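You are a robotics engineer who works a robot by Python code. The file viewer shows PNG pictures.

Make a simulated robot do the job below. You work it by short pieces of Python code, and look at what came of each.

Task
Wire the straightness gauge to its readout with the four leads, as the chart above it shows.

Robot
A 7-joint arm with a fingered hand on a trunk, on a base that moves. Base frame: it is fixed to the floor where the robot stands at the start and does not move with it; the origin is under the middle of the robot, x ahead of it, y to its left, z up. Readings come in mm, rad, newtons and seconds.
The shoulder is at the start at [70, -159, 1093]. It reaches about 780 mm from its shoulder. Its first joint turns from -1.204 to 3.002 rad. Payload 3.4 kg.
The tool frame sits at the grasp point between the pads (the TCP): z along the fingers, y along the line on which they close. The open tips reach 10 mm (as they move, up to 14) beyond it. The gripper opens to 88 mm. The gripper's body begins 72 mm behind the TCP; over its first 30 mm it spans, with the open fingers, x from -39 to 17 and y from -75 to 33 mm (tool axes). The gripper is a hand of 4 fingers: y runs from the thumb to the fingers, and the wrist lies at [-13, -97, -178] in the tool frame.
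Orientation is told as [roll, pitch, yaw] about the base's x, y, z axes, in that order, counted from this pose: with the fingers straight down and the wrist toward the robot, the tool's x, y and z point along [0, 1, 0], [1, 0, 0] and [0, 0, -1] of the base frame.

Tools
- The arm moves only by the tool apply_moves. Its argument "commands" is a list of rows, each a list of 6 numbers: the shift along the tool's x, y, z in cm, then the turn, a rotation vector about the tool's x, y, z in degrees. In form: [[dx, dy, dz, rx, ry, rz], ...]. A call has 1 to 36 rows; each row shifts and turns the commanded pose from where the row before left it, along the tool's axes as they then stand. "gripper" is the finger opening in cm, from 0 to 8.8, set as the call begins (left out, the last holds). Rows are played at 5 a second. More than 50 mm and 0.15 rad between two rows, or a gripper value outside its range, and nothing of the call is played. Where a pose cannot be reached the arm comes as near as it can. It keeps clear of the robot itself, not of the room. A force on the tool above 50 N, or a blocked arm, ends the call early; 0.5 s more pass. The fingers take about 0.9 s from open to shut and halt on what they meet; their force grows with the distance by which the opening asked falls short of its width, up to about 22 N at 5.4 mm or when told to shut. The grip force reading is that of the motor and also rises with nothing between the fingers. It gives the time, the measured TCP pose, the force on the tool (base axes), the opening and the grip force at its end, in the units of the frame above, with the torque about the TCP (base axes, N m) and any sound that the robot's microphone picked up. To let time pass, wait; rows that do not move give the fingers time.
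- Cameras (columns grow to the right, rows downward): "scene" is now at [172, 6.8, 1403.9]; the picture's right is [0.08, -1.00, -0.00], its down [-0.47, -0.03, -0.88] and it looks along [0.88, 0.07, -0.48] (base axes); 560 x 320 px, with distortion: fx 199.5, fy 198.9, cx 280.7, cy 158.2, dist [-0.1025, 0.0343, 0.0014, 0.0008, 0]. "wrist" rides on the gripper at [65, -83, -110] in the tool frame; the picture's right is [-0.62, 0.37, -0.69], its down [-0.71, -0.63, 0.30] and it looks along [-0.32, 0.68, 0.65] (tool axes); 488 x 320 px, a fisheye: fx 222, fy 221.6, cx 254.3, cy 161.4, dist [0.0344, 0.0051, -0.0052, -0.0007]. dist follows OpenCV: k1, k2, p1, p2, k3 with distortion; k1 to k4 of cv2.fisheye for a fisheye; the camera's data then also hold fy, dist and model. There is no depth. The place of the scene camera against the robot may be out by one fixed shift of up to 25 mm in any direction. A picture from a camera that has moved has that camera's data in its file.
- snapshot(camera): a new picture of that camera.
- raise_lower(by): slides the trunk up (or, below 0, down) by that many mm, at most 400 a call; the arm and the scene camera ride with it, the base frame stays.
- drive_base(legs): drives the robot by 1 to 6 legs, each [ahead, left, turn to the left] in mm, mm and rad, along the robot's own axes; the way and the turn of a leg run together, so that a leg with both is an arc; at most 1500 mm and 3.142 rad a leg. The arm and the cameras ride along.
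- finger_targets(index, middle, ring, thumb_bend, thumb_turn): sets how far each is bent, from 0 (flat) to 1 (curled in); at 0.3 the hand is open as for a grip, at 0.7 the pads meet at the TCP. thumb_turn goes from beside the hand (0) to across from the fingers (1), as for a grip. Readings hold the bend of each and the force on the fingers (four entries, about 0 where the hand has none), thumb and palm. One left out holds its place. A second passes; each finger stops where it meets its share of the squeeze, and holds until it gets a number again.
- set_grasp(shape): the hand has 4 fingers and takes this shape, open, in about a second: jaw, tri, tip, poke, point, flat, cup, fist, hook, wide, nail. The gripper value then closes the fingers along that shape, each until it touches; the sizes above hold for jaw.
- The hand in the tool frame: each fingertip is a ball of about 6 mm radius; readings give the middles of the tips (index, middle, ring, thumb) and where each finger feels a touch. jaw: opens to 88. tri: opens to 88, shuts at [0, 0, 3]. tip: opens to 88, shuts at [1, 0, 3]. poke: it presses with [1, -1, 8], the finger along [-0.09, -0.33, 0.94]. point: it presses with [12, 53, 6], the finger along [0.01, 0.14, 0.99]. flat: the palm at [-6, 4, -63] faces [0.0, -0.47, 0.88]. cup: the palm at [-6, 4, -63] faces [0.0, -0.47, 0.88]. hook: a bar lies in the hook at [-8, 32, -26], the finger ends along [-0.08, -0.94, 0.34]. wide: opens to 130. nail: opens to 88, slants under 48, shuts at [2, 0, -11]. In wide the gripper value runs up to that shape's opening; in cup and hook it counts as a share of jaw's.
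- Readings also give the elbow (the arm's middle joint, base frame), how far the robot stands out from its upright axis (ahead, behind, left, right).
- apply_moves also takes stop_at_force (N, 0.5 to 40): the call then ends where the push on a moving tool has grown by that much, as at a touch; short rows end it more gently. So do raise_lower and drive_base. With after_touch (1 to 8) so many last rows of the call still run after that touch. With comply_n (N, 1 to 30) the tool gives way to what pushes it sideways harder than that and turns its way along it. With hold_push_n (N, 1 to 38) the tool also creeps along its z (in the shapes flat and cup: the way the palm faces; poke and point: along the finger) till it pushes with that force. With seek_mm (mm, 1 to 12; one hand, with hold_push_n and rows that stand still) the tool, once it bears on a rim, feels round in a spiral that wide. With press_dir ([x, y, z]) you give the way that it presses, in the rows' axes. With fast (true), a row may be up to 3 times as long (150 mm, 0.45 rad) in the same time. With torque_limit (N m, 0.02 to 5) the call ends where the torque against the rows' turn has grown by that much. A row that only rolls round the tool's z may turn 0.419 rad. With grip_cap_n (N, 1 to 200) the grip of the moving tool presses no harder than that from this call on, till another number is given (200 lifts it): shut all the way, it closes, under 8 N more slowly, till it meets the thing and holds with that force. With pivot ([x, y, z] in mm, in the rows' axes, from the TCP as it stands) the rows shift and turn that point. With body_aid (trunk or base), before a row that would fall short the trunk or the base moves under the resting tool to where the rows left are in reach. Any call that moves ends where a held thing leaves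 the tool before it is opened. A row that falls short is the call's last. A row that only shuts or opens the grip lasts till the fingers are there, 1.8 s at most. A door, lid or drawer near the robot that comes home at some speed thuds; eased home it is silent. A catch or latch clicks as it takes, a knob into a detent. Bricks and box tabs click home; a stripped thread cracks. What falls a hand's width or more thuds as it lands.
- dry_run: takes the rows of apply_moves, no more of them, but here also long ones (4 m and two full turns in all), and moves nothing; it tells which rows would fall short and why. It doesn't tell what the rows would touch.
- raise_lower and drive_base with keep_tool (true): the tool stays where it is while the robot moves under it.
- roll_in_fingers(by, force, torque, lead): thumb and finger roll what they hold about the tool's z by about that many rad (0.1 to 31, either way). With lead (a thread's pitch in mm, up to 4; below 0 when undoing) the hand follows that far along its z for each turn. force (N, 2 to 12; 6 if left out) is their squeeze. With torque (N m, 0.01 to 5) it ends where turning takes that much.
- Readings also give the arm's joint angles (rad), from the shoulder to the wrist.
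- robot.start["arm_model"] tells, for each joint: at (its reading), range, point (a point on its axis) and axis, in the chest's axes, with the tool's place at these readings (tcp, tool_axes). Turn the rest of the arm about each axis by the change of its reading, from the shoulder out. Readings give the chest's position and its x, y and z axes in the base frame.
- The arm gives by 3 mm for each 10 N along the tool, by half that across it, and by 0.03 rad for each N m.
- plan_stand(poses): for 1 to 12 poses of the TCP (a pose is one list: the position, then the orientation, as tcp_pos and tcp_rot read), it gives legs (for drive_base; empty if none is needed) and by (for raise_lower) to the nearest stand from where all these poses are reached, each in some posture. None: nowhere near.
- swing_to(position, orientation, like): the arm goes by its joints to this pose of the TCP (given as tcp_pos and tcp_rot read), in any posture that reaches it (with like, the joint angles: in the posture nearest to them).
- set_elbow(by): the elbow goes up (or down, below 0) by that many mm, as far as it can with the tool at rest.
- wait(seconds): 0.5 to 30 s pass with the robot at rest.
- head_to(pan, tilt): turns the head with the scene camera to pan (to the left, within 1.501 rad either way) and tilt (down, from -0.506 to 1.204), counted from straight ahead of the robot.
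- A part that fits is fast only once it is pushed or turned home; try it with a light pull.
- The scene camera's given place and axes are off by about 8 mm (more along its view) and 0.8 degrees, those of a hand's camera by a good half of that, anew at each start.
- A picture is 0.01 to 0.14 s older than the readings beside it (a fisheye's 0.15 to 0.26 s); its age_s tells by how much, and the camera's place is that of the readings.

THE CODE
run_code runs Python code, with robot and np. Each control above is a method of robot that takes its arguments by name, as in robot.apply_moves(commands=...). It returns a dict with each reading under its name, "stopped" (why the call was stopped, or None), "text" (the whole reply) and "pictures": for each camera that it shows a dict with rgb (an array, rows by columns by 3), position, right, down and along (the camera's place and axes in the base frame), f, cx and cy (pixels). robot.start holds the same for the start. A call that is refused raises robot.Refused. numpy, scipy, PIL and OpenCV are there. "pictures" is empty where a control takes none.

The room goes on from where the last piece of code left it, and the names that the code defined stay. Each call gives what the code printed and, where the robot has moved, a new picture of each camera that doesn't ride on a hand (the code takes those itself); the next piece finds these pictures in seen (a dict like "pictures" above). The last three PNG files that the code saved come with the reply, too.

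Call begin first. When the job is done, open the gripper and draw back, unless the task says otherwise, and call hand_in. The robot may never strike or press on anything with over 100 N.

Request:
begin()

```text
The code runs in /workdir/runs/start0.
t: 0.0
tcp_pos: [348.1, -503.3, 1029.0]
tcp_rot: [0.002, -0.001, 0.0]
wrist_force: [-0.2, 0.1, -0.1]
moment: [0.01, 0.02, 0.02]
opening: 87.5
gripper_force: 0.0
shape: jaw
bend: [0.3, 0.3, 0.3, 0.3, 0.97]
finger forces: [0.0, 0.0, 0.0, 0.0, 0.0, 0.0]
fingertips: [[4.6, 48.7, 1.6], [-8.8, 49.5, 3.6], [-23.4, 49.5, -0.3], [-0.6, -50.5, 1.1]]
joint angles: [2.96, 0.361, -1.061, 1.726, 0.773, -0.85, -1.578]
elbow: [130.0, -279.6, 1340.2]
trunk travel left (down, up): [-715.0, 125.0]
robot x, y, heading: [1.3, 2.4, 0.003]
stands out: [412.0, 225.0, 222.0, 557.0]
chest position: [0.6, -1.2, 1092.0]
chest axes: [[1.0, 0.0, 0.0], [0.0, 1.0, 0.0017], [0.0, -0.0017, 1.0]]
head pan, tilt: [0.075, 0.496]
at 0 s; pictures: scene
```

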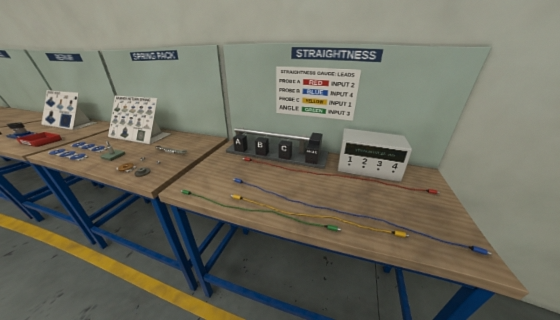

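```python
import numpy as np, cv2
from PIL import Image
print(robot.start.keys())
for k,v in robot.start.items():
    if k!='pictures': print(k, v)
p=robot.start['pictures']
for c,d in p.items():
    print(c,{k:(v if k!='rgb' else v.shape) for k,v in d.items()})
im=p['scene']['rgb']
Image.fromarray(im).resize((1680,960),Image.LANCZOS).save('s0.png')
```

```text
dict_keys(['stopped', 'text', 't', 'tcp_pos', 'tcp_rot', 'wrist_force', 'moment', 'opening', 'gripper_force', 'shape', 'bend', 'finger forces', 'fingertips', 'joint angles', 'elbow', 'trunk travel left (down, up)', 'robot x, y, heading', 'stands out', 'chest position', 'chest axes', 'head pan, tilt', 'pictures', 'arm_model'])
stopped None
text t: 0.0
tcp_pos: [348.1, -503.3, 1029.0]
tcp_rot: [0.002, -0.001, 0.0]
wrist_force: [-0.2, 0.1, -0.1]
moment: [0.01, 0.02, 0.02]
opening: 87.5
gripper_force: 0.0
shape: jaw
bend: [0.3, 0.3, 0.3, 0.3, 0.97]
finger forces: [0.0, 0.0, 0.0, 0.0, 0.0, 0.0]
fingertips: [[4.6, 48.7, 1.6], [-8.8, 49.5, 3.6], [-23.4, 49.5, -0.3], [-0.6, -50.5, 1.1]]
joint angles: [2.96, 0.361, -1.061, 1.726, 0.773, -0.85, -1.578]
elbow: [130.0, -279.6, 1340.2]
trunk travel left (down, up): [-715.0, 125.0]
robot x, y, heading: [1.3, 2.4, 0.003]
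stands out: [412.0, 225.0, 222.0, 557.0]
chest position: [0.6, -1.2, 1092.0]
chest axes: [[1.0, 0.0, 0.0], [0.0, 1.0, 0.0017], [0.0, -0.0017, 1.0]]
head pan, tilt: [0.075, 0.496]
t 0.0
tcp_pos [348.1, -503.3, 1029.0]
tcp_rot [0.002, -0.001, 0.0]
wrist_force [-0.2, 0.1, -0.1]
moment [0.01, 0.02, 0.02]
opening 87.5
gripper_force 0.0
shape jaw
bend [0.3, 0.3, 0.3, 0.3, 0.97]
finger forces [0.0, 0.0, 0.0, 0.0, 0.0, 0.0]
fingertips [[4.6, 48.7, 1.6], [-8.8, 49.5, 3.6], [-23.4, 49.5, -0.3], [-0.6, -50.5, 1.1]]
joint angles [2.96, 0.361, -1.061, 1.726, 0.773, -0.85, -1.578]
elbow [130.0, -279.6, 1340.2]
trunk travel left (down, up) [-715.0, 125.0]
robot x, y, heading [1.3, 2.4, 0.003]
stands out [412.0, 225.0, 222.0, 557.0]
chest position [0.6, -1.2, 1092.0]
chest axes [[1.0, 0.0, 0.0], [0.0, 1.0, 0.0017], [0.0, -0.0017, 1.0]]
head pan, tilt [0.075, 0.496]
arm_model {'at': [2.96095, 0.36128, -1.06081, 1.72665, 0.7737, -0.84998, -1.57708], 'range': [[-1.15192, 2.96706], [-0.40143, 2.56563], [-2.56563, 2.56563], [0.03491, 2.51327], [-2.86234, 2.86234], [-2.00713, 2.00713], [-3.00197, 3.00197]], 'point': [[70.0, -90.3, 0.4], [70.0, -157.0, 0.5], [84.1, -186.5, 77.8], [129.1, -278.7, 247.0], [172.6, -362.7, 221.9], [250.8, -512.2, 116.9], [283.9, -512.3, 73.0]], 'axis': [[0.0, -1.0, 0.0017], [0.9837, -0.0003, -0.1797], [0.1681, -0.3519, 0.9208], [0.8895, 0.4567, 0.0121], [0.3936, -0.7525, -0.528], [-0.7984, 0.0048, -0.6021], [0.6021, -0.0019, -0.7984]], 'slides': [False, False, False, False, False, False, False], 'tcp': [347.8, -500.1, -60.9], 'tool_axes': [[0.0, 1.0, -0.0024], [1.0, 0.0, 0.0004], [0.0004, -0.0024, -1.0]]}
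scene {'position': array([ 172. ,    6.8, 1403.9]), 'right': array([ 0.0751, -0.9972, -0.0017]), 'down': array([-0.4738, -0.0342, -0.8799]), 'along': array([ 0.8774,  0.0668, -0.4751]), 'f': 199.5, 'cx': 280.7, 'cy': 158.2, 'fy': 198.9, 'dist': array([-0.1025,  0.0343,  0.0014,  0.0008,  0.    ]), 'model': 'radial', 'age_s': 0.05, 'rgb': (320, 560, 3)}
wrist {'position': array([ 265.7, -437.9, 1140.5]), 'right': array([ 0.3673, -0.6215,  0.6919]), 'down': array([-0.6309, -0.7131, -0.3057]), 'along': array([ 0.6835, -0.3242, -0.6541]), 'f': 222.0, 'cx': 254.3, 'cy': 161.4, 'fy': 221.6, 'dist': array([ 0.0344,  0.0051, -0.0052, -0.0007]), 'model': 'fisheye', 'age_s': 0.208, 'rgb': (320, 488, 3)}
at 0 s; pictures: s0.png
```

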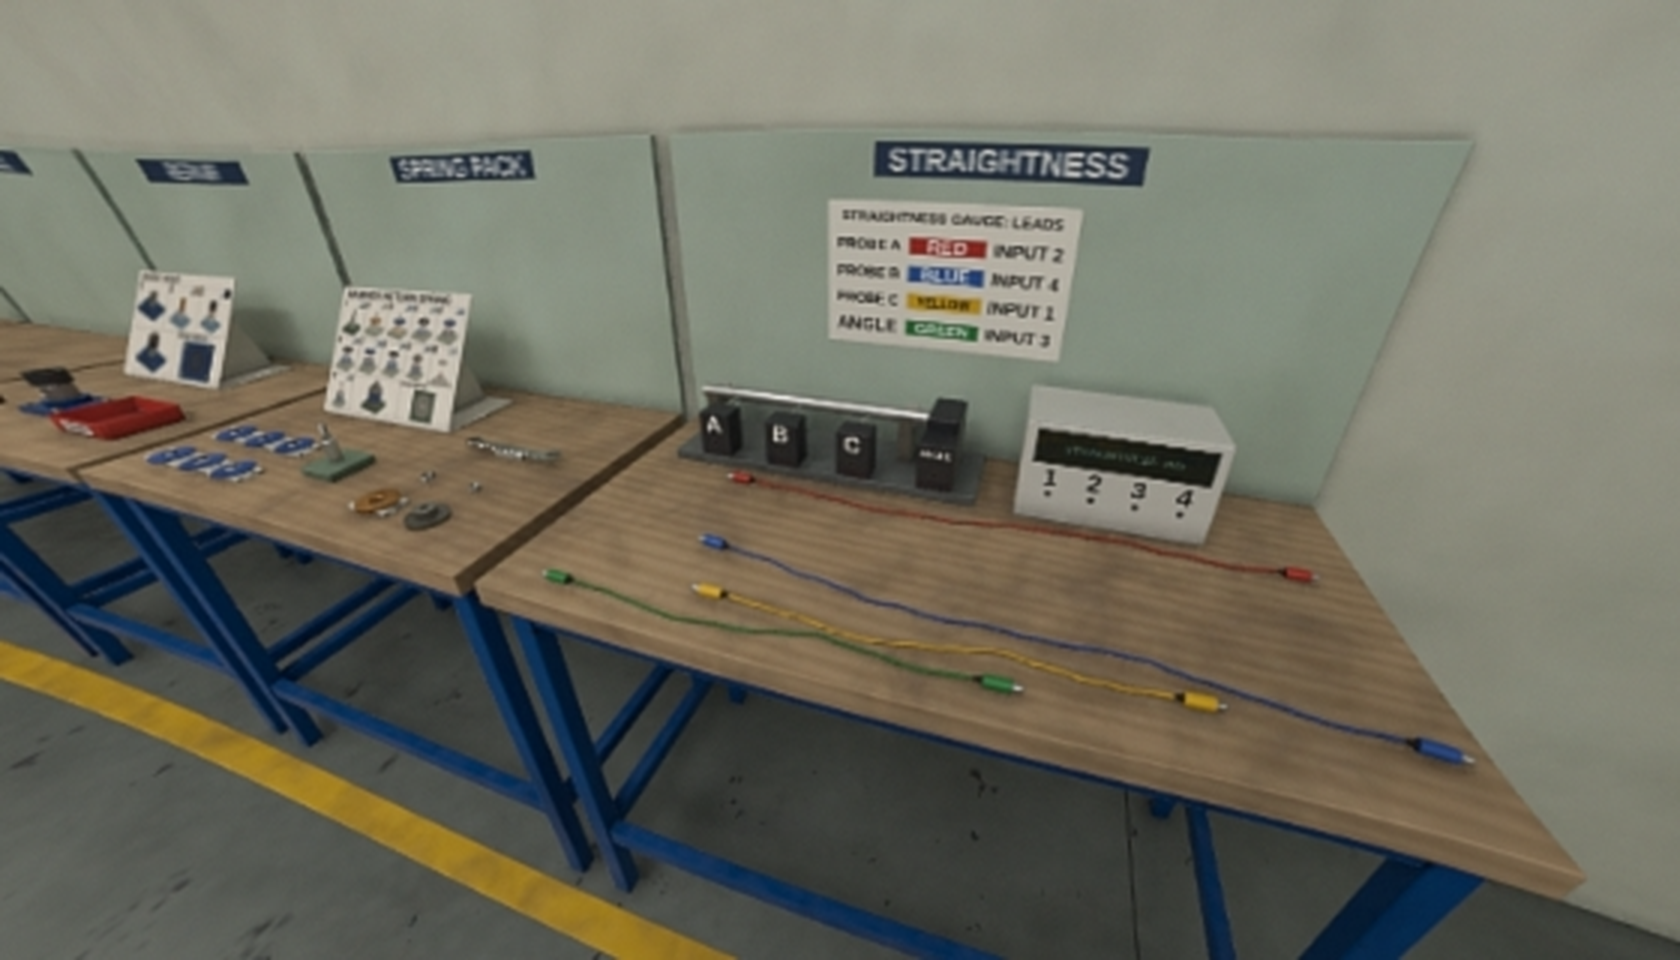

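```python
from scipy.spatial.transform import Rotation as Rot
np.set_printoptions(precision=2,suppress=True,linewidth=160)
def K(c): return np.array([[c['f'],0,c['cx']],[0,c['fy'],c['cy']],[0,0,1.]])
def camR(c): return np.array([c['right'],c['down'],c['along']]).T
def ray(c,u,v):
    pts=np.array([[[u,v]]],float)
    if c['model']=='fisheye':
        x=(u-c['cx'])/c['f']; y=(v-c['cy'])/c['fy']; td=np.hypot(x,y); t=td; k=c['dist']
        for i in range(20):
            t=t-(t*(1+k[0]*t**2+k[1]*t**4+k[2]*t**6+k[3]*t**8)-td)/(1+3*k[0]*t**2+5*k[1]*t**4+7*k[2]*t**6+9*k[3]*t**8)
        d=np.array([np.sin(t)*x/max(td,1e-9),np.sin(t)*y/max(td,1e-9),np.cos(t)])
    else:
        n=cv2.undistortPointsIter(pts,K(c),np.array(c['dist']),None,None,(3,100,1e-9))[0,0]
        d=np.array([n[0],n[1],1.])
    d=camR(c)@d
    return d/np.linalg.norm(d)
def proj(c,P):
    P=np.atleast_2d(np.array(P,float)); q=(P-c['position'])@camR(c)
    if c['model']=='fisheye':
        r=np.hypot(q[:,0],q[:,1]); t=np.arctan2(r,q[:,2]); k=c['dist']
        td=t*(1+k[0]*t**2+k[1]*t**4+k[2]*t**6+k[3]*t**8)
        r=np.maximum(r,1e-9)
        return np.stack([c['cx']+c['f']*td*q[:,0]/r,c['cy']+c['fy']*td*q[:,1]/r],1)
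    x=q[:,0]/q[:,2];y=q[:,1]/q[:,2];k1,k2,p1,p2,k3=c['dist'];r2=x*x+y*y
    s=1+k1*r2+k2*r2**2+k3*r2**3
    return np.stack([c['cx']+c['f']*(x*s+2*p1*x*y+p2*(r2+2*x*x)),c['cy']+c['fy']*(y*s+p1*(r2+2*y*y)+2*p2*x*y)],1)
def onz(c,u,v,z):
    d=ray(c,u,v); return c['position']+d*(z-c['position'][2])/d[2]
def tri(obs):
    A=np.zeros((3,3));b=np.zeros(3)
    for c,u,v in obs:
        d=ray(c,u,v);M=np.eye(3)-np.outer(d,d);A+=M;b+=M@c['position']
    P=np.linalg.solve(A,b)
    return P,[ (proj(c,P)[0]-[u,v]).round(1).tolist() for c,u,v in obs]
def show(c,name,s=3,box=None,grid=True,marks=None):
    im=c['rgb']
    if box is None: box=(0,0,im.shape[1],im.shape[0])
    x0,y0,x1,y1=[int(b) for b in box]
    x0=max(x0,0);y0=max(y0,0);x1=min(x1,im.shape[1]);y1=min(y1,im.shape[0])
    o=cv2.resize(np.ascontiguousarray(im[y0:y1,x0:x1]),None,fx=s,fy=s,interpolation=cv2.INTER_CUBIC)
    if grid:
        st=50 if s<=4 else (20 if s<=7 else 10)
        for x in range((x0//st+1)*st,x1,st):
            X=int((x-x0+.5)*s); cv2.line(o,(X,0),(X,8),(255,255,0),1); cv2.putText(o,str(x),(X-12,20),0,.4,(255,255,0),1)
        for y in range((y0//st+1)*st,y1,st):
            Y=int((y-y0+.5)*s); cv2.line(o,(0,Y),(8,Y),(255,255,0),1); cv2.putText(o,str(y),(10,Y+4),0,.4,(255,255,0),1)
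    if marks is not None:
        for u,v in marks:
            cv2.drawMarker(o,(int((u-x0+.5)*s),int((v-y0+.5)*s)),(255,0,255),cv2.MARKER_CROSS,9,1)
    if name: Image.fromarray(o).save(name)
    return o
def snap(cam='wrist'):
    return robot.snapshot(camera=cam)['pictures'][cam]
S0=robot.start['pictures']['scene'];W0=robot.start['pictures']['wrist']
show(W0,'w0.png')
for z in (750,800,850,900):
    print(z,[onz(S0,u/3-.33,v/3-.33,z).round(0) for u,v in [(475,583),(1585,878),(1313,507),(685,420)]])
```

```text
750 [array([931., 723., 750.]), array([ 551., -743.,  750.]), array([1311., -942.,  750.]), array([1677.,  567.,  750.])]
800 [array([873., 668., 800.]), array([ 522., -685.,  800.]), array([1224., -870.,  800.]), array([1562.,  524.,  800.])]
850 [array([815., 614., 850.]), array([ 493., -628.,  850.]), array([1137., -797.,  850.]), array([1447.,  481.,  850.])]
900 [array([757., 559., 900.]), array([ 464., -571.,  900.]), array([1050., -724.,  900.]), array([1332.,  439.,  900.])]
at 0 s; pictures: w0.png
```

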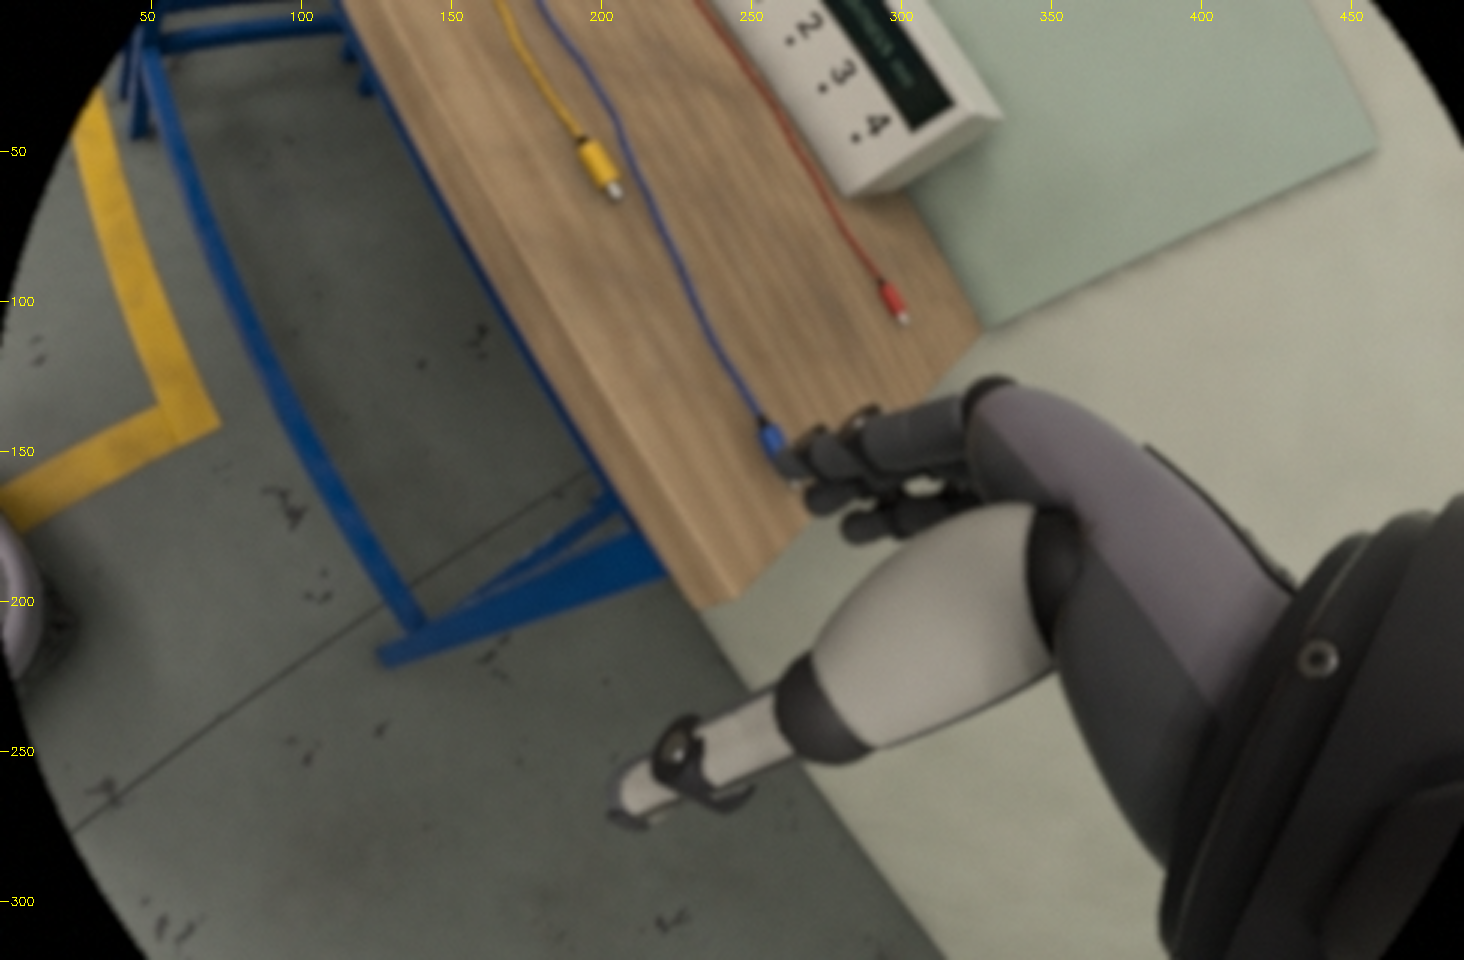

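```python
f=lambda u,v:(u/3-.33,v/3-.33)
pairs={'yel':((1201,702),(598,163)),'red':((1298,574),(892,298)),'s4':((1180,515),(855,138)),'s3':((1135,508),(823,88)),'s2':((1090,501),(790,40)),'cornerFR':((1585,878),(740,596)),'cornerBR':((1313,507),(985,332)),'boxBR':((1203,544),(846,196))}
for k,(a,b) in pairs.items():
    print(k,*tri([(S0,*f(*a)),(W0,*f(*b))]))
```

```text
yel [ 632.66 -351.05  877.61] [[-0.5, 2.2], [3.5, -1.6]]
red [ 874.11 -596.85  875.75] [[-1.4, 2.2], [3.7, -0.7]]
s4 [ 964.41 -448.48  913.83] [[-1.3, 2.3], [3.8, -0.8]]
s3 [ 981.87 -384.65  913.84] [[-1.1, 2.2], [3.5, -0.9]]
s2 [ 999.74 -319.03  913.47] [[-1.0, 2.1], [3.4, -0.9]]
cornerFR [ 472.63 -591.47  878.54] [[0.3, 1.8], [2.0, -1.1]]
cornerBR [1098.06 -760.58  860.18] [[-1.5, 1.9], [3.0, -0.3]]
boxBR [ 952.66 -492.72  869.52] [[-1.2, 2.2], [3.6, -0.8]]
at 0 s; pictures: none, as the robot has not moved
```

```python
def brief(r):
    print({k:r.get(k) for k in ['stopped','t','tcp_pos','tcp_rot','wrist_force','opening','gripper_force']})
r=robot.drive_base(legs=[[0,0,-0.256],[220,330,0]])
print(r['text'])
r=robot.head_to(pan=0,tilt=0.6)
S1=snap('scene'); show(S1,'s1.png')
```

```text
t: 3.5
tcp_pos: [505.7, -311.3, 1029.7]
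tcp_rot: [0.004, -0.002, -0.259]
wrist_force: [-0.3, 0.2, 1.0]
moment: [-0.04, 0.05, 0.0]
opening: 87.4
gripper_force: 0.2
shape: jaw
bend: [0.3, 0.3, 0.3, 0.3, 0.97]
finger forces: [0.0, 0.1, 0.0, 0.1, 0.0, 0.1]
fingertips: [[4.6, 48.7, 1.6], [-8.8, 49.5, 3.6], [-23.4, 49.5, -0.3], [-0.6, -50.5, 1.1]]
joint angles: [2.96, 0.363, -1.061, 1.723, 0.773, -0.853, -1.576]
elbow: [353.2, -39.2, 1338.3]
trunk travel left (down, up): [-715.0, 125.0]
robot x, y, heading: [298.4, 267.8, -0.264]
stands out: [411.0, 259.0, 254.0, 560.0]
chest position: [299.3, 262.5, 1093.2]
chest axes: [[0.9666, -0.2565, 0.0008], [0.2565, 0.9665, 0.0029], [-0.0015, -0.0026, 1.0]]
head pan, tilt: [0.075, 0.496]
at 5 s; pictures: scene, s1.png
```

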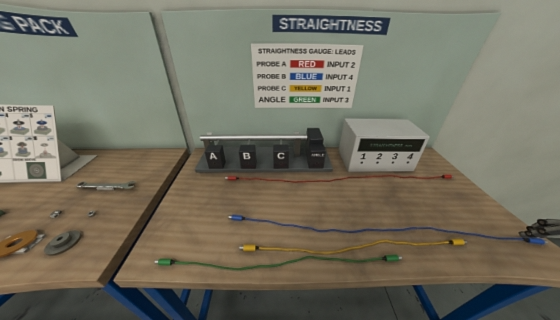

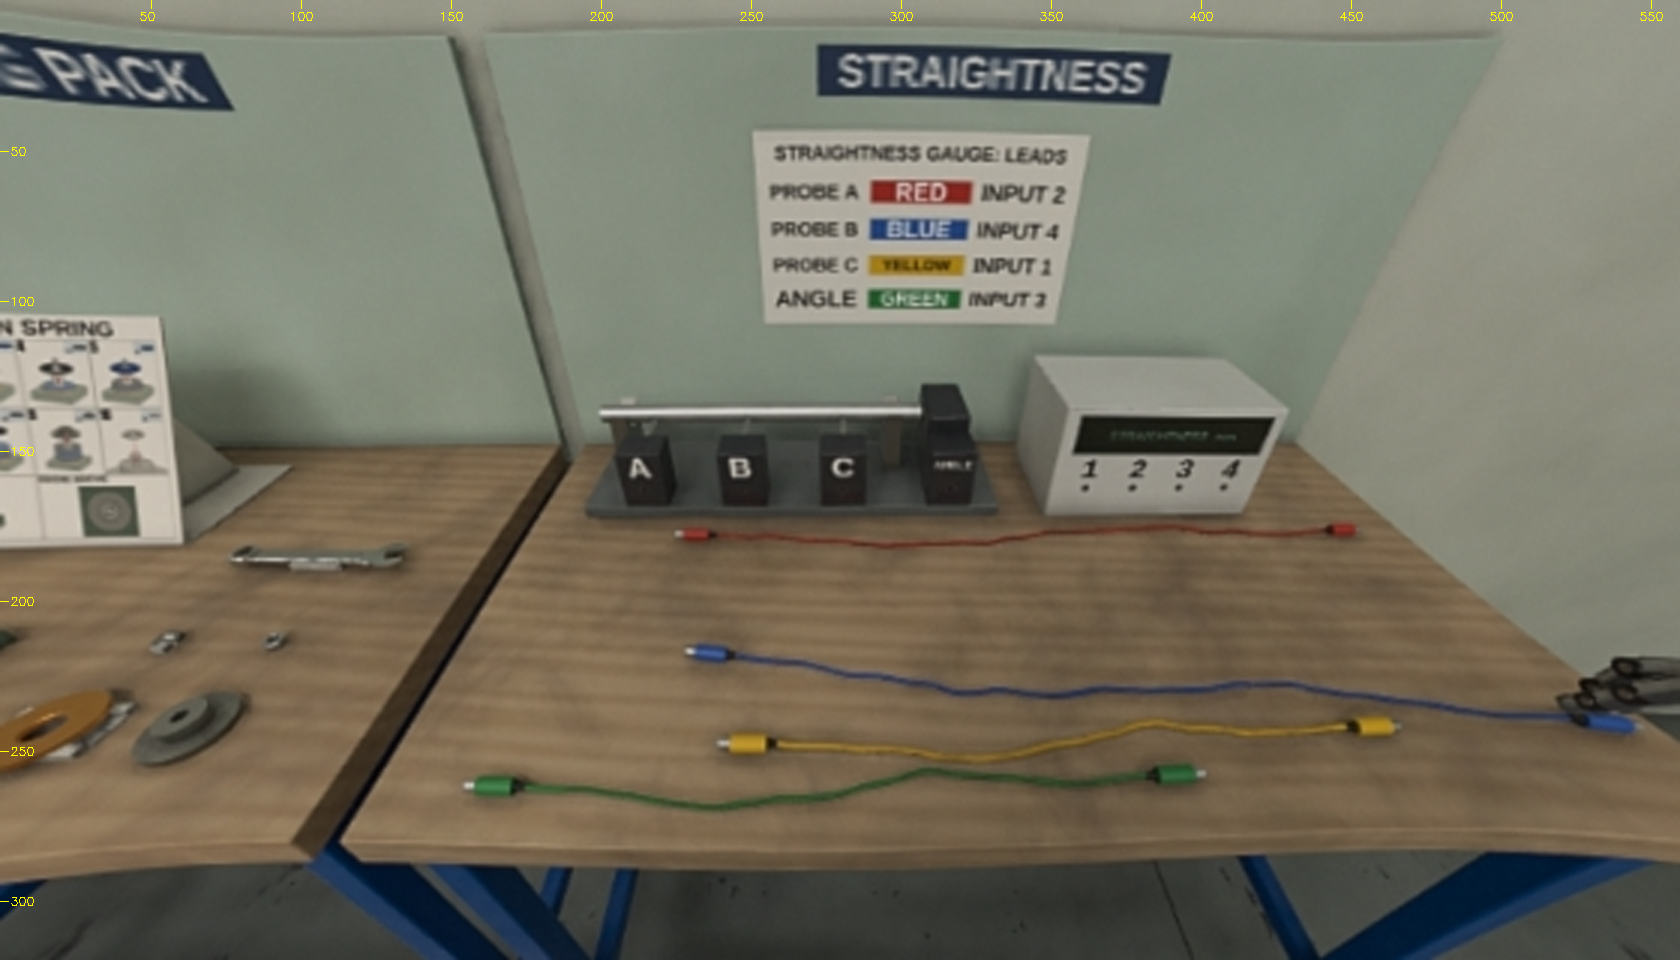

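```python
def gam(c,g=0.5):
    d=dict(c); d['rgb']=(255*(c['rgb']/255.)**g).astype(np.uint8); return d
show(gam(S1,0.55),'a.png',s=6,box=(185,110,445,200))
pairs={'A':((714,426),(640,468)),'B':((780,434),(740,468)),'C':((852,445),(843,468)),
's1':((1047,494),(1085,488)),'s2':((1090,501),(1132,488)),'s3':((1135,508),(1178,488)),'s4':((1180,515),(1224,488)),
'redL':((742,478),(696,534)),'redR':((1298,574),(1343,530)),'bluL':((714,542),(711,653)),'bluR':((1443,751),(1612,724)),'yelL':((710,592),(748,743)),'yelR':((1201,702),(1375,726)),'grL':((557,577),(495,786)),'grR':((997,684),(1177,774)),
'cFL':((475,583),(338,842)),'boxBL':((1015,512),(1046,514)),'boxBR':((1203,544),(1243,513)),'boxTL':((1027,420),(1069,409)),'boxTR':((1235,446),(1288,410))}
ang=-0.258
Ub=np.array([np.cos(ang),np.sin(ang),0]);Vb=np.array([-np.sin(ang),np.cos(ang),0]);RB=np.array([Ub,Vb,[0,0,1]]).T
for k,(a,b) in pairs.items():
    P,e=tri([(S0,*f(*a)),(S1,*f(*b))]);print(k,P,P@RB,e)
```

```text
A [1135.45  312.57  975.15] [1018.12  591.93  975.15] [[0.1, -0.0], [-0.0, 0.1]]
B [1101.5   187.33  976.98] [1017.24  462.18  976.98] [[-0.1, 0.2], [0.2, -0.3]]
C [1072.     60.94  974.15] [1020.97  332.44  974.15] [[-0.1, 0.2], [0.1, -0.3]]
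s1 [ 996.05 -250.68  937.13] [1027.05   11.76  937.13] [[-0.0, 0.1], [0.0, -0.1]]
s2 [ 980.   -313.93  936.5 ] [1027.66  -53.49  936.5 ] [[-0.0, 0.1], [0.0, -0.0]]
s3 [ 965.87 -379.44  934.65] [1030.72 -120.44  934.65] [[-0.1, 0.1], [0.1, -0.1]]
s4 [ 947.12 -441.13  936.23] [1028.33 -184.88  936.23] [[-0.1, 0.1], [0.1, -0.1]]
redL [1077.52  254.56  901.39] [976.91 521.06 901.39] [[-0.1, 0.1], [0.1, -0.1]]
redR [ 863.   -588.96  896.  ] [ 984.71 -349.28  896.  ] [[-0.0, 0.0], [0.0, -0.0]]
bluL [879.52 251.64 901.87] [786.21 467.72 901.87] [[-0.0, 0.0], [0.1, -0.1]]
bluR [ 574.78 -565.2   894.36] [ 699.97 -399.84  894.36] [[-0.2, 0.2], [0.1, -0.3]]
yelL [772.37 228.76 897.19] [688.44 418.26 897.19] [[0.0, -0.0], [-0.0, 0.0]]
yelR [ 627.46 -345.51  894.01] [ 694.85 -173.97  894.01] [[-0.0, 0.0], [-0.0, -0.0]]
grL [777.35 445.27 903.3 ] [638.01 628.88 903.3 ] [[0.2, -0.1], [-0.3, 0.2]]
grR [ 642.98 -126.54  894.96] [653.98  41.7  894.96] [[0.1, -0.1], [-0.0, 0.1]]
cFL [763.62 566.02 893.96] [593.92 742.12 893.96] [[-0.2, 0.0], [0.3, -0.2]]
boxBL [1007.77 -207.99  894.1 ] [1027.49   56.03  894.1 ] [[-0.1, 0.2], [0.1, -0.2]]
boxBR [ 935.14 -483.48  893.36] [1027.55 -228.87  893.36] [[-0.0, 0.1], [0.0, -0.1]]
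boxTL [1006.39 -204.38 1056.66] [1025.22   59.16 1056.66] [[-0.0, 0.1], [0.1, -0.2]]
boxTR [ 937.89 -483.73 1056.8 ] [1030.28 -228.42 1056.8 ] [[-0.1, 0.3], [0.1, -0.3]]
at 5 s; pictures: a.png
```

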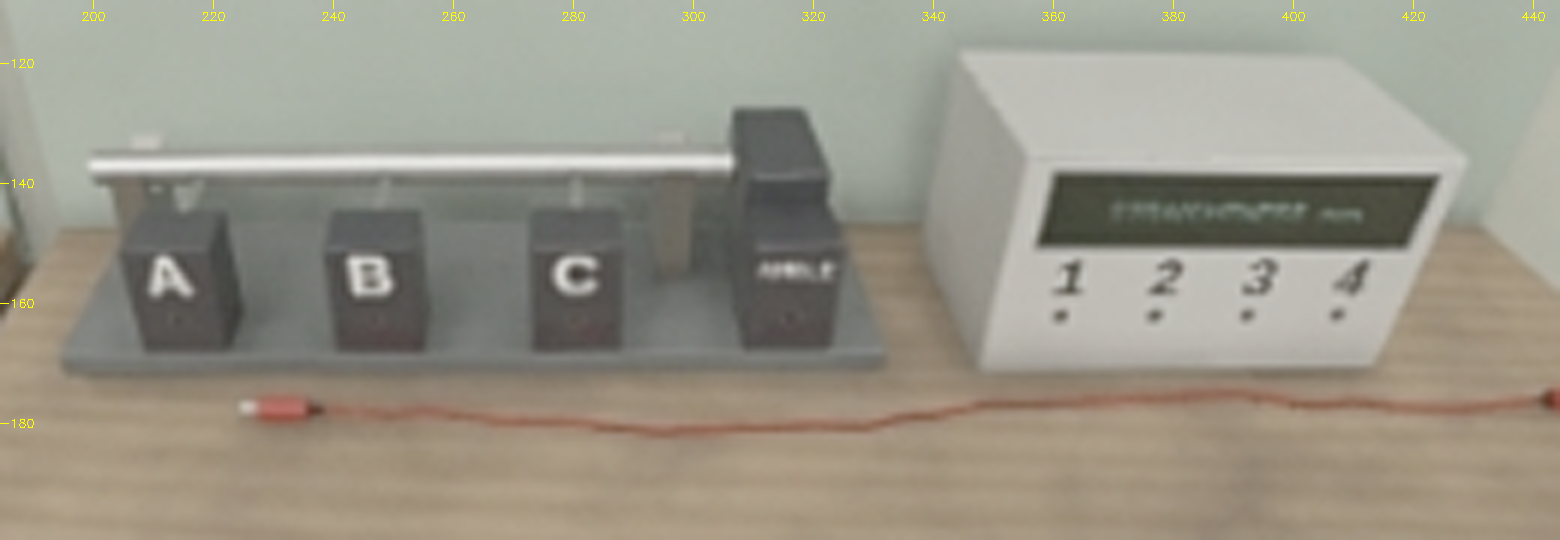

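```python
R0=np.array([[0,1,0],[1,0,0],[0,0,-1.]]).T
def Rof(rot): return Rot.from_euler('xyz',rot).as_matrix()@R0
def rpy(R): return Rot.from_matrix(R@R0.T).as_euler('xyz')
last={}
def upd(r):
    global last
    if 'tcp_pos' in r: last=r
    return r
def cur(): return np.array(last['tcp_pos'],float),Rof(last['tcp_rot'])
def B(u,v,z): return RB@np.array([u,v,z],float)
def toB(P): return np.array(P,float)@RB
def Rz(a): return Rot.from_euler('z',a,degrees=True).as_matrix()
def Ry(a): return Rot.from_euler('y',a,degrees=True).as_matrix()
def Rx(a): return Rot.from_euler('x',a,degrees=True).as_matrix()
def ori(yaw,lean=0,roll=0):
    # yaw in bench frame (0: tool x to the left); lean>0: fingers point toward +tool x side
    return RB@Rz(yaw)@R0@Rx(roll)@Ry(lean)
def mkrows(P0,Ra,P1,R1,step=35,da=0.12,n=None):
    rv=Rot.from_matrix(Ra.T@R1).as_rotvec()
    if n is None: n=max(1,int(np.ceil(max(np.linalg.norm(P1-P0)/step,np.linalg.norm(rv)/da))))
    rows=[];R=Ra.copy();dR=Rot.from_rotvec(rv/n).as_matrix()
    for i in range(n):
        rows.append(list(R.T@(P1-P0)/n/10)+list(np.degrees(rv/n)));R=R@dR
    return [[float(x) for x in r] for r in rows]
def st(r=None):
    r=r or last
    P=toB(r['tcp_pos']);R=RB.T@Rof(r['tcp_rot'])
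    print('t',r['t'],'stop',r['stopped'],'P',P,'x',R[:,0],'z',R[:,2],'F',toB(r['wrist_force']),'open',r['opening'],'gf',r['gripper_force'])
def goto(P,R=None,step=35,da=0.12,quiet=False,**kw):
    P0,Ra=cur()
    if R is None: R=Ra
    rows=mkrows(P0,Ra,np.array(P,float),R,step,da)
    for i in range(0,len(rows),36):
        r=upd(robot.apply_moves(commands=rows[i:i+36],**kw))
        if r['stopped']: break
    P1,R1=cur()
    e=np.linalg.norm(P1-P); ea=np.degrees(np.linalg.norm(Rot.from_matrix(R1.T@R).as_rotvec()))
    if not quiet or r['stopped'] or e>4: st(r); print('   err %.1f mm %.1f deg'%(e,ea))
    return r
def dry(P,R):
    P0,Ra=cur()
    return robot.dry_run(commands=mkrows(P0,Ra,np.array(P,float),R,60,0.2))['text']
upd(robot.wait(seconds=0.5)); st()
print(dry(B(680,330,1060),ori(0)))
r=goto(B(680,330,1060),ori(0))
print(r['text'])
show(r['pictures']['wrist'],'a.png') if 'wrist' in r['pictures'] else show(snap(),'a.png')
```

```text
t 5.0 stop None P [ 568.79 -169.17 1029.4 ] x [0. 1. 0.] z [ 0.  0. -1.] F [0.6  0.47 0.2 ] open 87.4 gf 0.1
would fall short: row 4, 5, 6, 7, 8, 9 (row 4: the arm would meet the robot's body; short by 24.0 mm and 0.0 rad; another posture of the arm reaches the last pose; with body_aid the robot looks for a place from which the rows are in reach)
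fingertips at the last pose, as now bent (base frame): [[791.0, 138.0, 1058.0], [788.0, 124.0, 1057.0], [785.0, 111.0, 1060.0], [694.0, 159.0, 1059.0]]
t 6.6 stop None P [ 611.72   22.83 1041.  ] x [ 0.  1. -0.] z [-0. -0. -1.] F [-0.68 -0.18 -0.4 ] open 87.4 gf 0.0
   err 315.2 mm 0.2 deg
t: 6.6
tcp_pos: [597.3, -134.0, 1041.0]
tcp_rot: [-0.002, 0.0, -0.261]
wrist_force: [-0.7, 0.0, -0.4]
moment: [0.02, 0.03, 0.0]
opening: 87.4
gripper_force: 0.0
shape: jaw
bend: [0.3, 0.3, 0.3, 0.3, 0.97]
finger forces: [0.1, 0.0, 0.0, 0.1, 0.0, 0.1]
fingertips: [[4.6, 48.7, 1.6], [-8.8, 49.5, 3.6], [-23.4, 49.5, -0.3], [-0.6, -50.5, 1.1]]
joint angles: [2.817, -0.344, -0.908, 2.227, 1.311, -0.915, -1.6]
elbow: [444.3, 139.1, 1342.2]
out of reach, approached as far as the arm can: row 6 (row 6: the arm would meet the robot's body; short by 9.0 mm and 0.0 rad)
joints allow a turn about the tool's z of: [0.0, -3.316]
trunk travel left (down, up): [-715.0, 125.0]
robot x, y, heading: [298.5, 267.8, -0.264]
stands out: [454.0, 259.0, 254.0, 364.0]
chest position: [299.2, 266.4, 1092.0]
chest axes: [[0.9666, -0.2564, -0.0003], [0.2564, 0.9666, 0.0002], [0.0002, -0.0003, 1.0]]
head pan, tilt: [0.002, 0.599]
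at 7 s; pictures: scene, a.png
```

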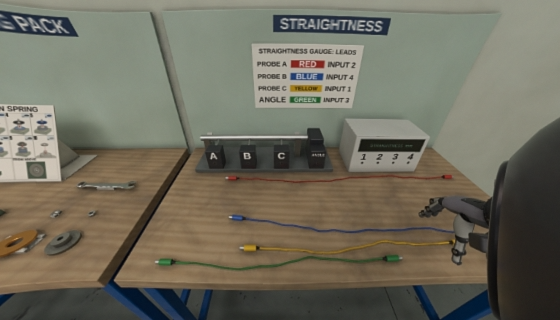

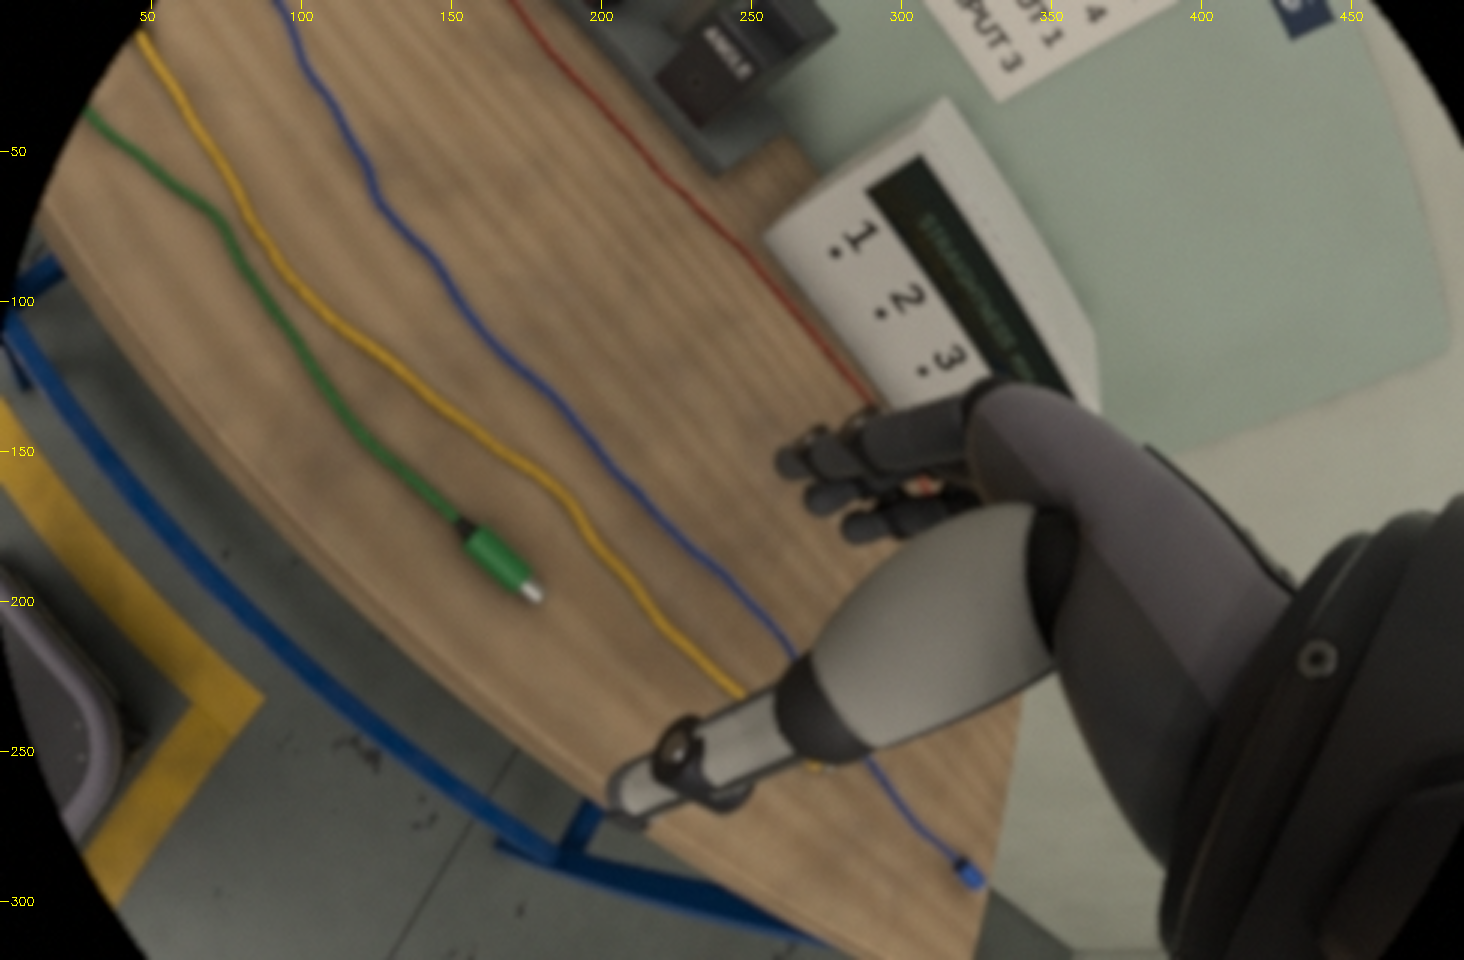

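```python
from scipy.optimize import least_squares
AM=robot.start['arm_model']
q_at=np.array(AM['at']);qr=np.array(AM['range']);jp=np.array(AM['point']);ja=np.array(AM['axis']);ja/=np.linalg.norm(ja,axis=1)[:,None]
TA=np.array(AM['tool_axes']).T; u_,s_,vt_=np.linalg.svd(TA);TA=u_@vt_
def rod(a,t):
    k=np.array([[0,-a[2],a[1]],[a[2],0,-a[0]],[-a[1],a[0],0]]);return np.eye(3)+np.sin(t)*k+(1-np.cos(t))*k@k
def fk(q):
    R=np.eye(3);t=np.zeros(3);pts=[];axs=[]
    for i in range(7):
        pts.append(R@jp[i]+t);axs.append(R@ja[i])
        Ri=rod(ja[i],q[i]-q_at[i]);t=t+R@(jp[i]-Ri@jp[i]);R=R@Ri
    return R@np.array(AM['tcp'])+t,R@TA,np.array(pts),np.array(axs)
def chest(r=None):
    r=r or last
    return np.array(r['chest position'],float),np.array(r['chest axes'],float).T
c0,C0=chest();p,R,pts,_=fk(last['joint angles']);print(C0@p+c0,last['tcp_pos'],rpy(C0@R),last['tcp_rot'],C0@pts[3]+c0,last['elbow'])
def ik1(p,R,q0,it=60):
    q=np.clip(np.array(q0,float),qr[:,0],qr[:,1])
    for i in range(it):
        p1,R1,pts,axs=fk(q)
        e=np.r_[(p-p1)/300,Rot.from_matrix(R@R1.T).as_rotvec()]
        if np.linalg.norm(e)<1e-4: return q
        J=np.r_[np.cross(axs,p1-pts).T/300,axs.T]
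        dq=J.T@np.linalg.solve(J@J.T+1e-3*np.eye(6),e)
        dq*=min(1,0.5/np.abs(dq).max())
        q=np.clip(q+dq,qr[:,0],qr[:,1])
    return None
rng=np.random.default_rng(0)
def iks(P,R,ch=None,n=60):
    c0,C0=ch or chest()
    p=C0.T@(P-c0);Rc=C0.T@R;out=[]
    for i in range(n):
        q=ik1(p,Rc,rng.uniform(qr[:,0],qr[:,1]))
        if q is not None: out.append(q)
    return out
def margin(q): return np.minimum(q-qr[:,0],qr[:,1]-q).min()
def best(P,R,ch=None,n=60,k=3):
    s=sorted(iks(P,R,ch,n),key=lambda q:-margin(q))
    for q in s[:k]: print('  m %.2f'%margin(q),q,'elb',fk(q)[2][3].round(0),'wr',fk(q)[2][5].round(0))
    return s
def chB(u,v,z,h=0): return (B(u,v,z),RB@Rz(h))
print(fk(np.zeros(7))[:3])
for nm,P,R in [('pick',B(680,200,880),ori(0)),('pick far',B(980,200,880),ori(0)),('pick180',B(700,200,880),ori(180)),('pick180 far',B(980,200,880),ori(180)),('ins+x',B(1000,200,920),ori(-90,30)),('ins-x',B(1000,200,920),ori(90,-30)),('ins-x0',B(1000,200,920),ori(90,0))]:
    print(nm);best(P,R,chB(300,350,1200))
```

```text
[ 596.41 -132.19 1040.77] [597.3, -134.0, 1041.0] [-0.    0.   -0.26] [-0.002, 0.0, -0.261] [ 445.1   141.4  1343.49] [444.3, 139.1, 1342.2]
(array([  40.47, -145.76, -771.88]), array([[ 0. ,  0.8, -0.6],
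       [ 1. , -0. , -0. ],
       [-0. , -0.6, -0.8]]), array([[  70.  ,  -90.3 ,    0.4 ],
       [  70.  , -157.  ,    0.53],
       [  70.01, -157.1 ,  -83.4 ],
       [  41.5 , -157.46, -279.22],
       [  70.13, -157.59, -372.8 ],
       [  70.06, -157.97, -571.52],
       [  70.06, -158.06, -626.5 ]]))
pick
  m 0.10 [ 2.07  0.88  0.37  2.42  0.31  0.96 -1.09] elb [ 247. -366.   67.] wr [ 283. -163. -142.]
  m 0.10 [ 2.    0.98  0.46  2.42  0.33  1.   -1.21] elb [ 233. -382.   47.] wr [ 283. -163. -142.]
  m 0.10 [ 2.23  0.26  0.07  2.42  0.09  0.84 -0.32] elb [ 302. -227.  144.] wr [ 283. -163. -142.]
pick far
  m 0.83 [ 1.35  0.5   1.46  0.97 -2.04 -0.74  0.72] elb [ 322. -267.  -59.] wr [ 583. -163. -142.]
  m 0.79 [ 1.63  0.39  0.82  0.97 -1.6  -0.48  0.83] elb [ 338. -243.   -3.] wr [ 583. -163. -142.]
  m 0.69 [ 1.67  0.35  0.72  0.97  1.63  0.44 -2.31] elb [ 340. -236.    5.] wr [ 583. -163. -142.]
pick180
  m 0.57 [1.74 0.59 0.84 1.54 2.24 1.43 0.65] elb [ 313. -296.   24.] wr [ 497. -137. -142.]
  m 0.57 [1.79 0.56 0.76 1.54 2.29 1.4  0.62] elb [ 316. -288.   34.] wr [ 497. -137. -142.]
  m 0.52 [ 1.72  0.61  0.88  1.54 -0.94 -1.45 -2.48] elb [ 312. -299.   18.] wr [ 497. -137. -142.]
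pick180 far
ins+x
  m 0.55 [ 1.46  0.15  1.2   0.71  0.96  1.31 -0.59] elb [ 348. -172.  -42.] wr [ 600.  -53. -132.]
  m 0.54 [ 1.48  0.14  1.14  0.71  1.01  1.29 -0.58] elb [ 348. -171.  -38.] wr [ 600.  -53. -132.]
  m 0.50 [ 1.55  0.1   0.91  0.71  1.22  1.22 -0.54] elb [ 350. -162.  -24.] wr [ 600.  -53. -132.]
ins-x
  m 0.37 [ 1.56  0.15 -0.04  0.4  -2.19  1.    0.77] elb [ 346. -201.  -30.] wr [ 622. -247. -120.]
  m 0.37 [ 1.55  0.08 -0.39  0.4  -1.82  1.06  0.74] elb [ 347. -191.  -32.] wr [ 622. -247. -120.]
  m 0.37 [ 1.56  0.16 -0.02  0.4  -2.22  0.99  0.77] elb [ 346. -201.  -30.] wr [ 622. -247. -120.]
ins-x0
at 7 s; pictures: none, as the robot has not moved
```

```python
r=upd(robot.raise_lower(by=80)); st()
r=goto(B(760,60,1100),ori(0)); print(last['joint angles'],last['elbow'])
r=upd(robot.set_elbow(by=-200)); print(last['joint angles'],last['elbow'])
print(dry(B(780,250,1080),ori(0)))
```

```text
t 8.2 stop None P [ 612.03   23.23 1121.  ] x [0. 1. 0.] z [-0.  0. -1.] F [ 0.75  0.3  -0.5 ] open 87.4 gf 0.0
t 10.3 stop None P [ 759.61   59.69 1099.2 ] x [0. 1. 0.] z [-0.  0. -1.] F [ 0.23 -0.87  0.  ] open 87.4 gf 0.1
   err 0.9 mm 0.3 deg
[2.585, -0.229, -0.63, 1.772, 1.255, -0.705, -1.218] [498.7, 96.8, 1397.4]
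[2.826, 0.632, 0.079, 1.773, -0.941, -0.518, 0.374] [381.1, -86.4, 1378.9]
every row is in reach
fingertips at the last pose, as now bent (base frame): [[865.0, 37.0, 1078.0], [863.0, 23.0, 1077.0], [859.0, 10.0, 1081.0], [768.0, 57.0, 1079.0]]
at 13 s; pictures: scene
```

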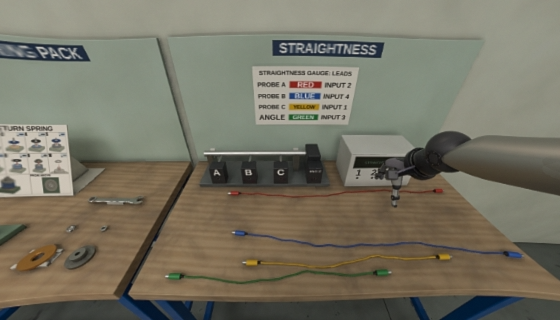

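```python
r=goto(B(760,200,1050),ori(0)); print(last['joint angles'],last['elbow'])
Z=[[0,0,0,0,0,0]]
ims=[];ims2=[]
for sh in ['tri','tip','nail']:
    upd(robot.set_grasp(shape=sh))
    for g in (3.2,1.5):
        r=upd(robot.apply_moves(commands=Z*3,gripper=g))
        print(sh,g,r['opening'],r['bend'],r['fingertips'])
    w=snap();s=snap('scene')
    ims.append(show(gam(w,.7),None,3,(170,100,400,300)))
    u,v=proj(s,cur()[0])[0]
    ims2.append(show(gam(s,.7),None,7,(u-45,v-55,u+45,v+25)))
Image.fromarray(np.hstack(ims)).save('a.png');Image.fromarray(np.hstack(ims2)).save('b.png')
```

```text
t 14.2 stop None P [ 759.03  199.47 1051.1 ] x [-0.    1.   -0.01] z [-0.   -0.01 -1.  ] F [-0.48 -0.13 -0.4 ] open 87.4 gf 0.0
   err 1.6 mm 0.4 deg
[2.702, 0.124, 0.127, 1.923, -0.904, -0.218, 0.834] [458.2, 29.6, 1414.4]
tri 3.2 31.1 [0.55, 0.56, 0.95, 0.56, 1.0] [[6.5, 22.2, 3.1], [-7.2, 22.5, 3.6], [-19.5, -6.2, -46.5], [-0.7, -22.6, 3.1]]
tri 1.5 14.5 [0.63, 0.63, 0.95, 0.64, 1.0] [[7.5, 13.7, 3.4], [-6.7, 12.9, 3.7], [-21.1, -5.7, -46.1], [0.2, -13.0, 1.4]]
tip 3.2 30.6 [0.55, 0.93, 0.95, 0.56, 1.0] [[-0.1, 21.5, 4.2], [-7.6, -2.9, -40.0], [-21.1, -5.7, -46.1], [-0.4, -23.0, 3.1]]
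tip 1.5 14.6 [0.63, 0.93, 0.95, 0.63, 1.0] [[0.2, 12.2, 3.2], [-7.6, -2.9, -40.0], [-21.1, -5.7, -46.1], [-0.2, -13.9, 1.2]]
nail 3.2 31.0 [0.65, 0.93, 0.95, 0.46, 1.0] [[1.7, 21.9, -9.8], [-7.3, -3.1, -40.5], [-21.1, -5.7, -46.1], [1.1, -22.2, -12.3]]
nail 1.5 15.9 [0.72, 0.93, 0.95, 0.5, 1.0] [[1.6, 14.3, -10.4], [-7.3, -3.1, -40.5], [-21.1, -5.7, -46.1], [1.7, -15.6, -12.3]]
at 27 s; pictures: scene, b.png
```

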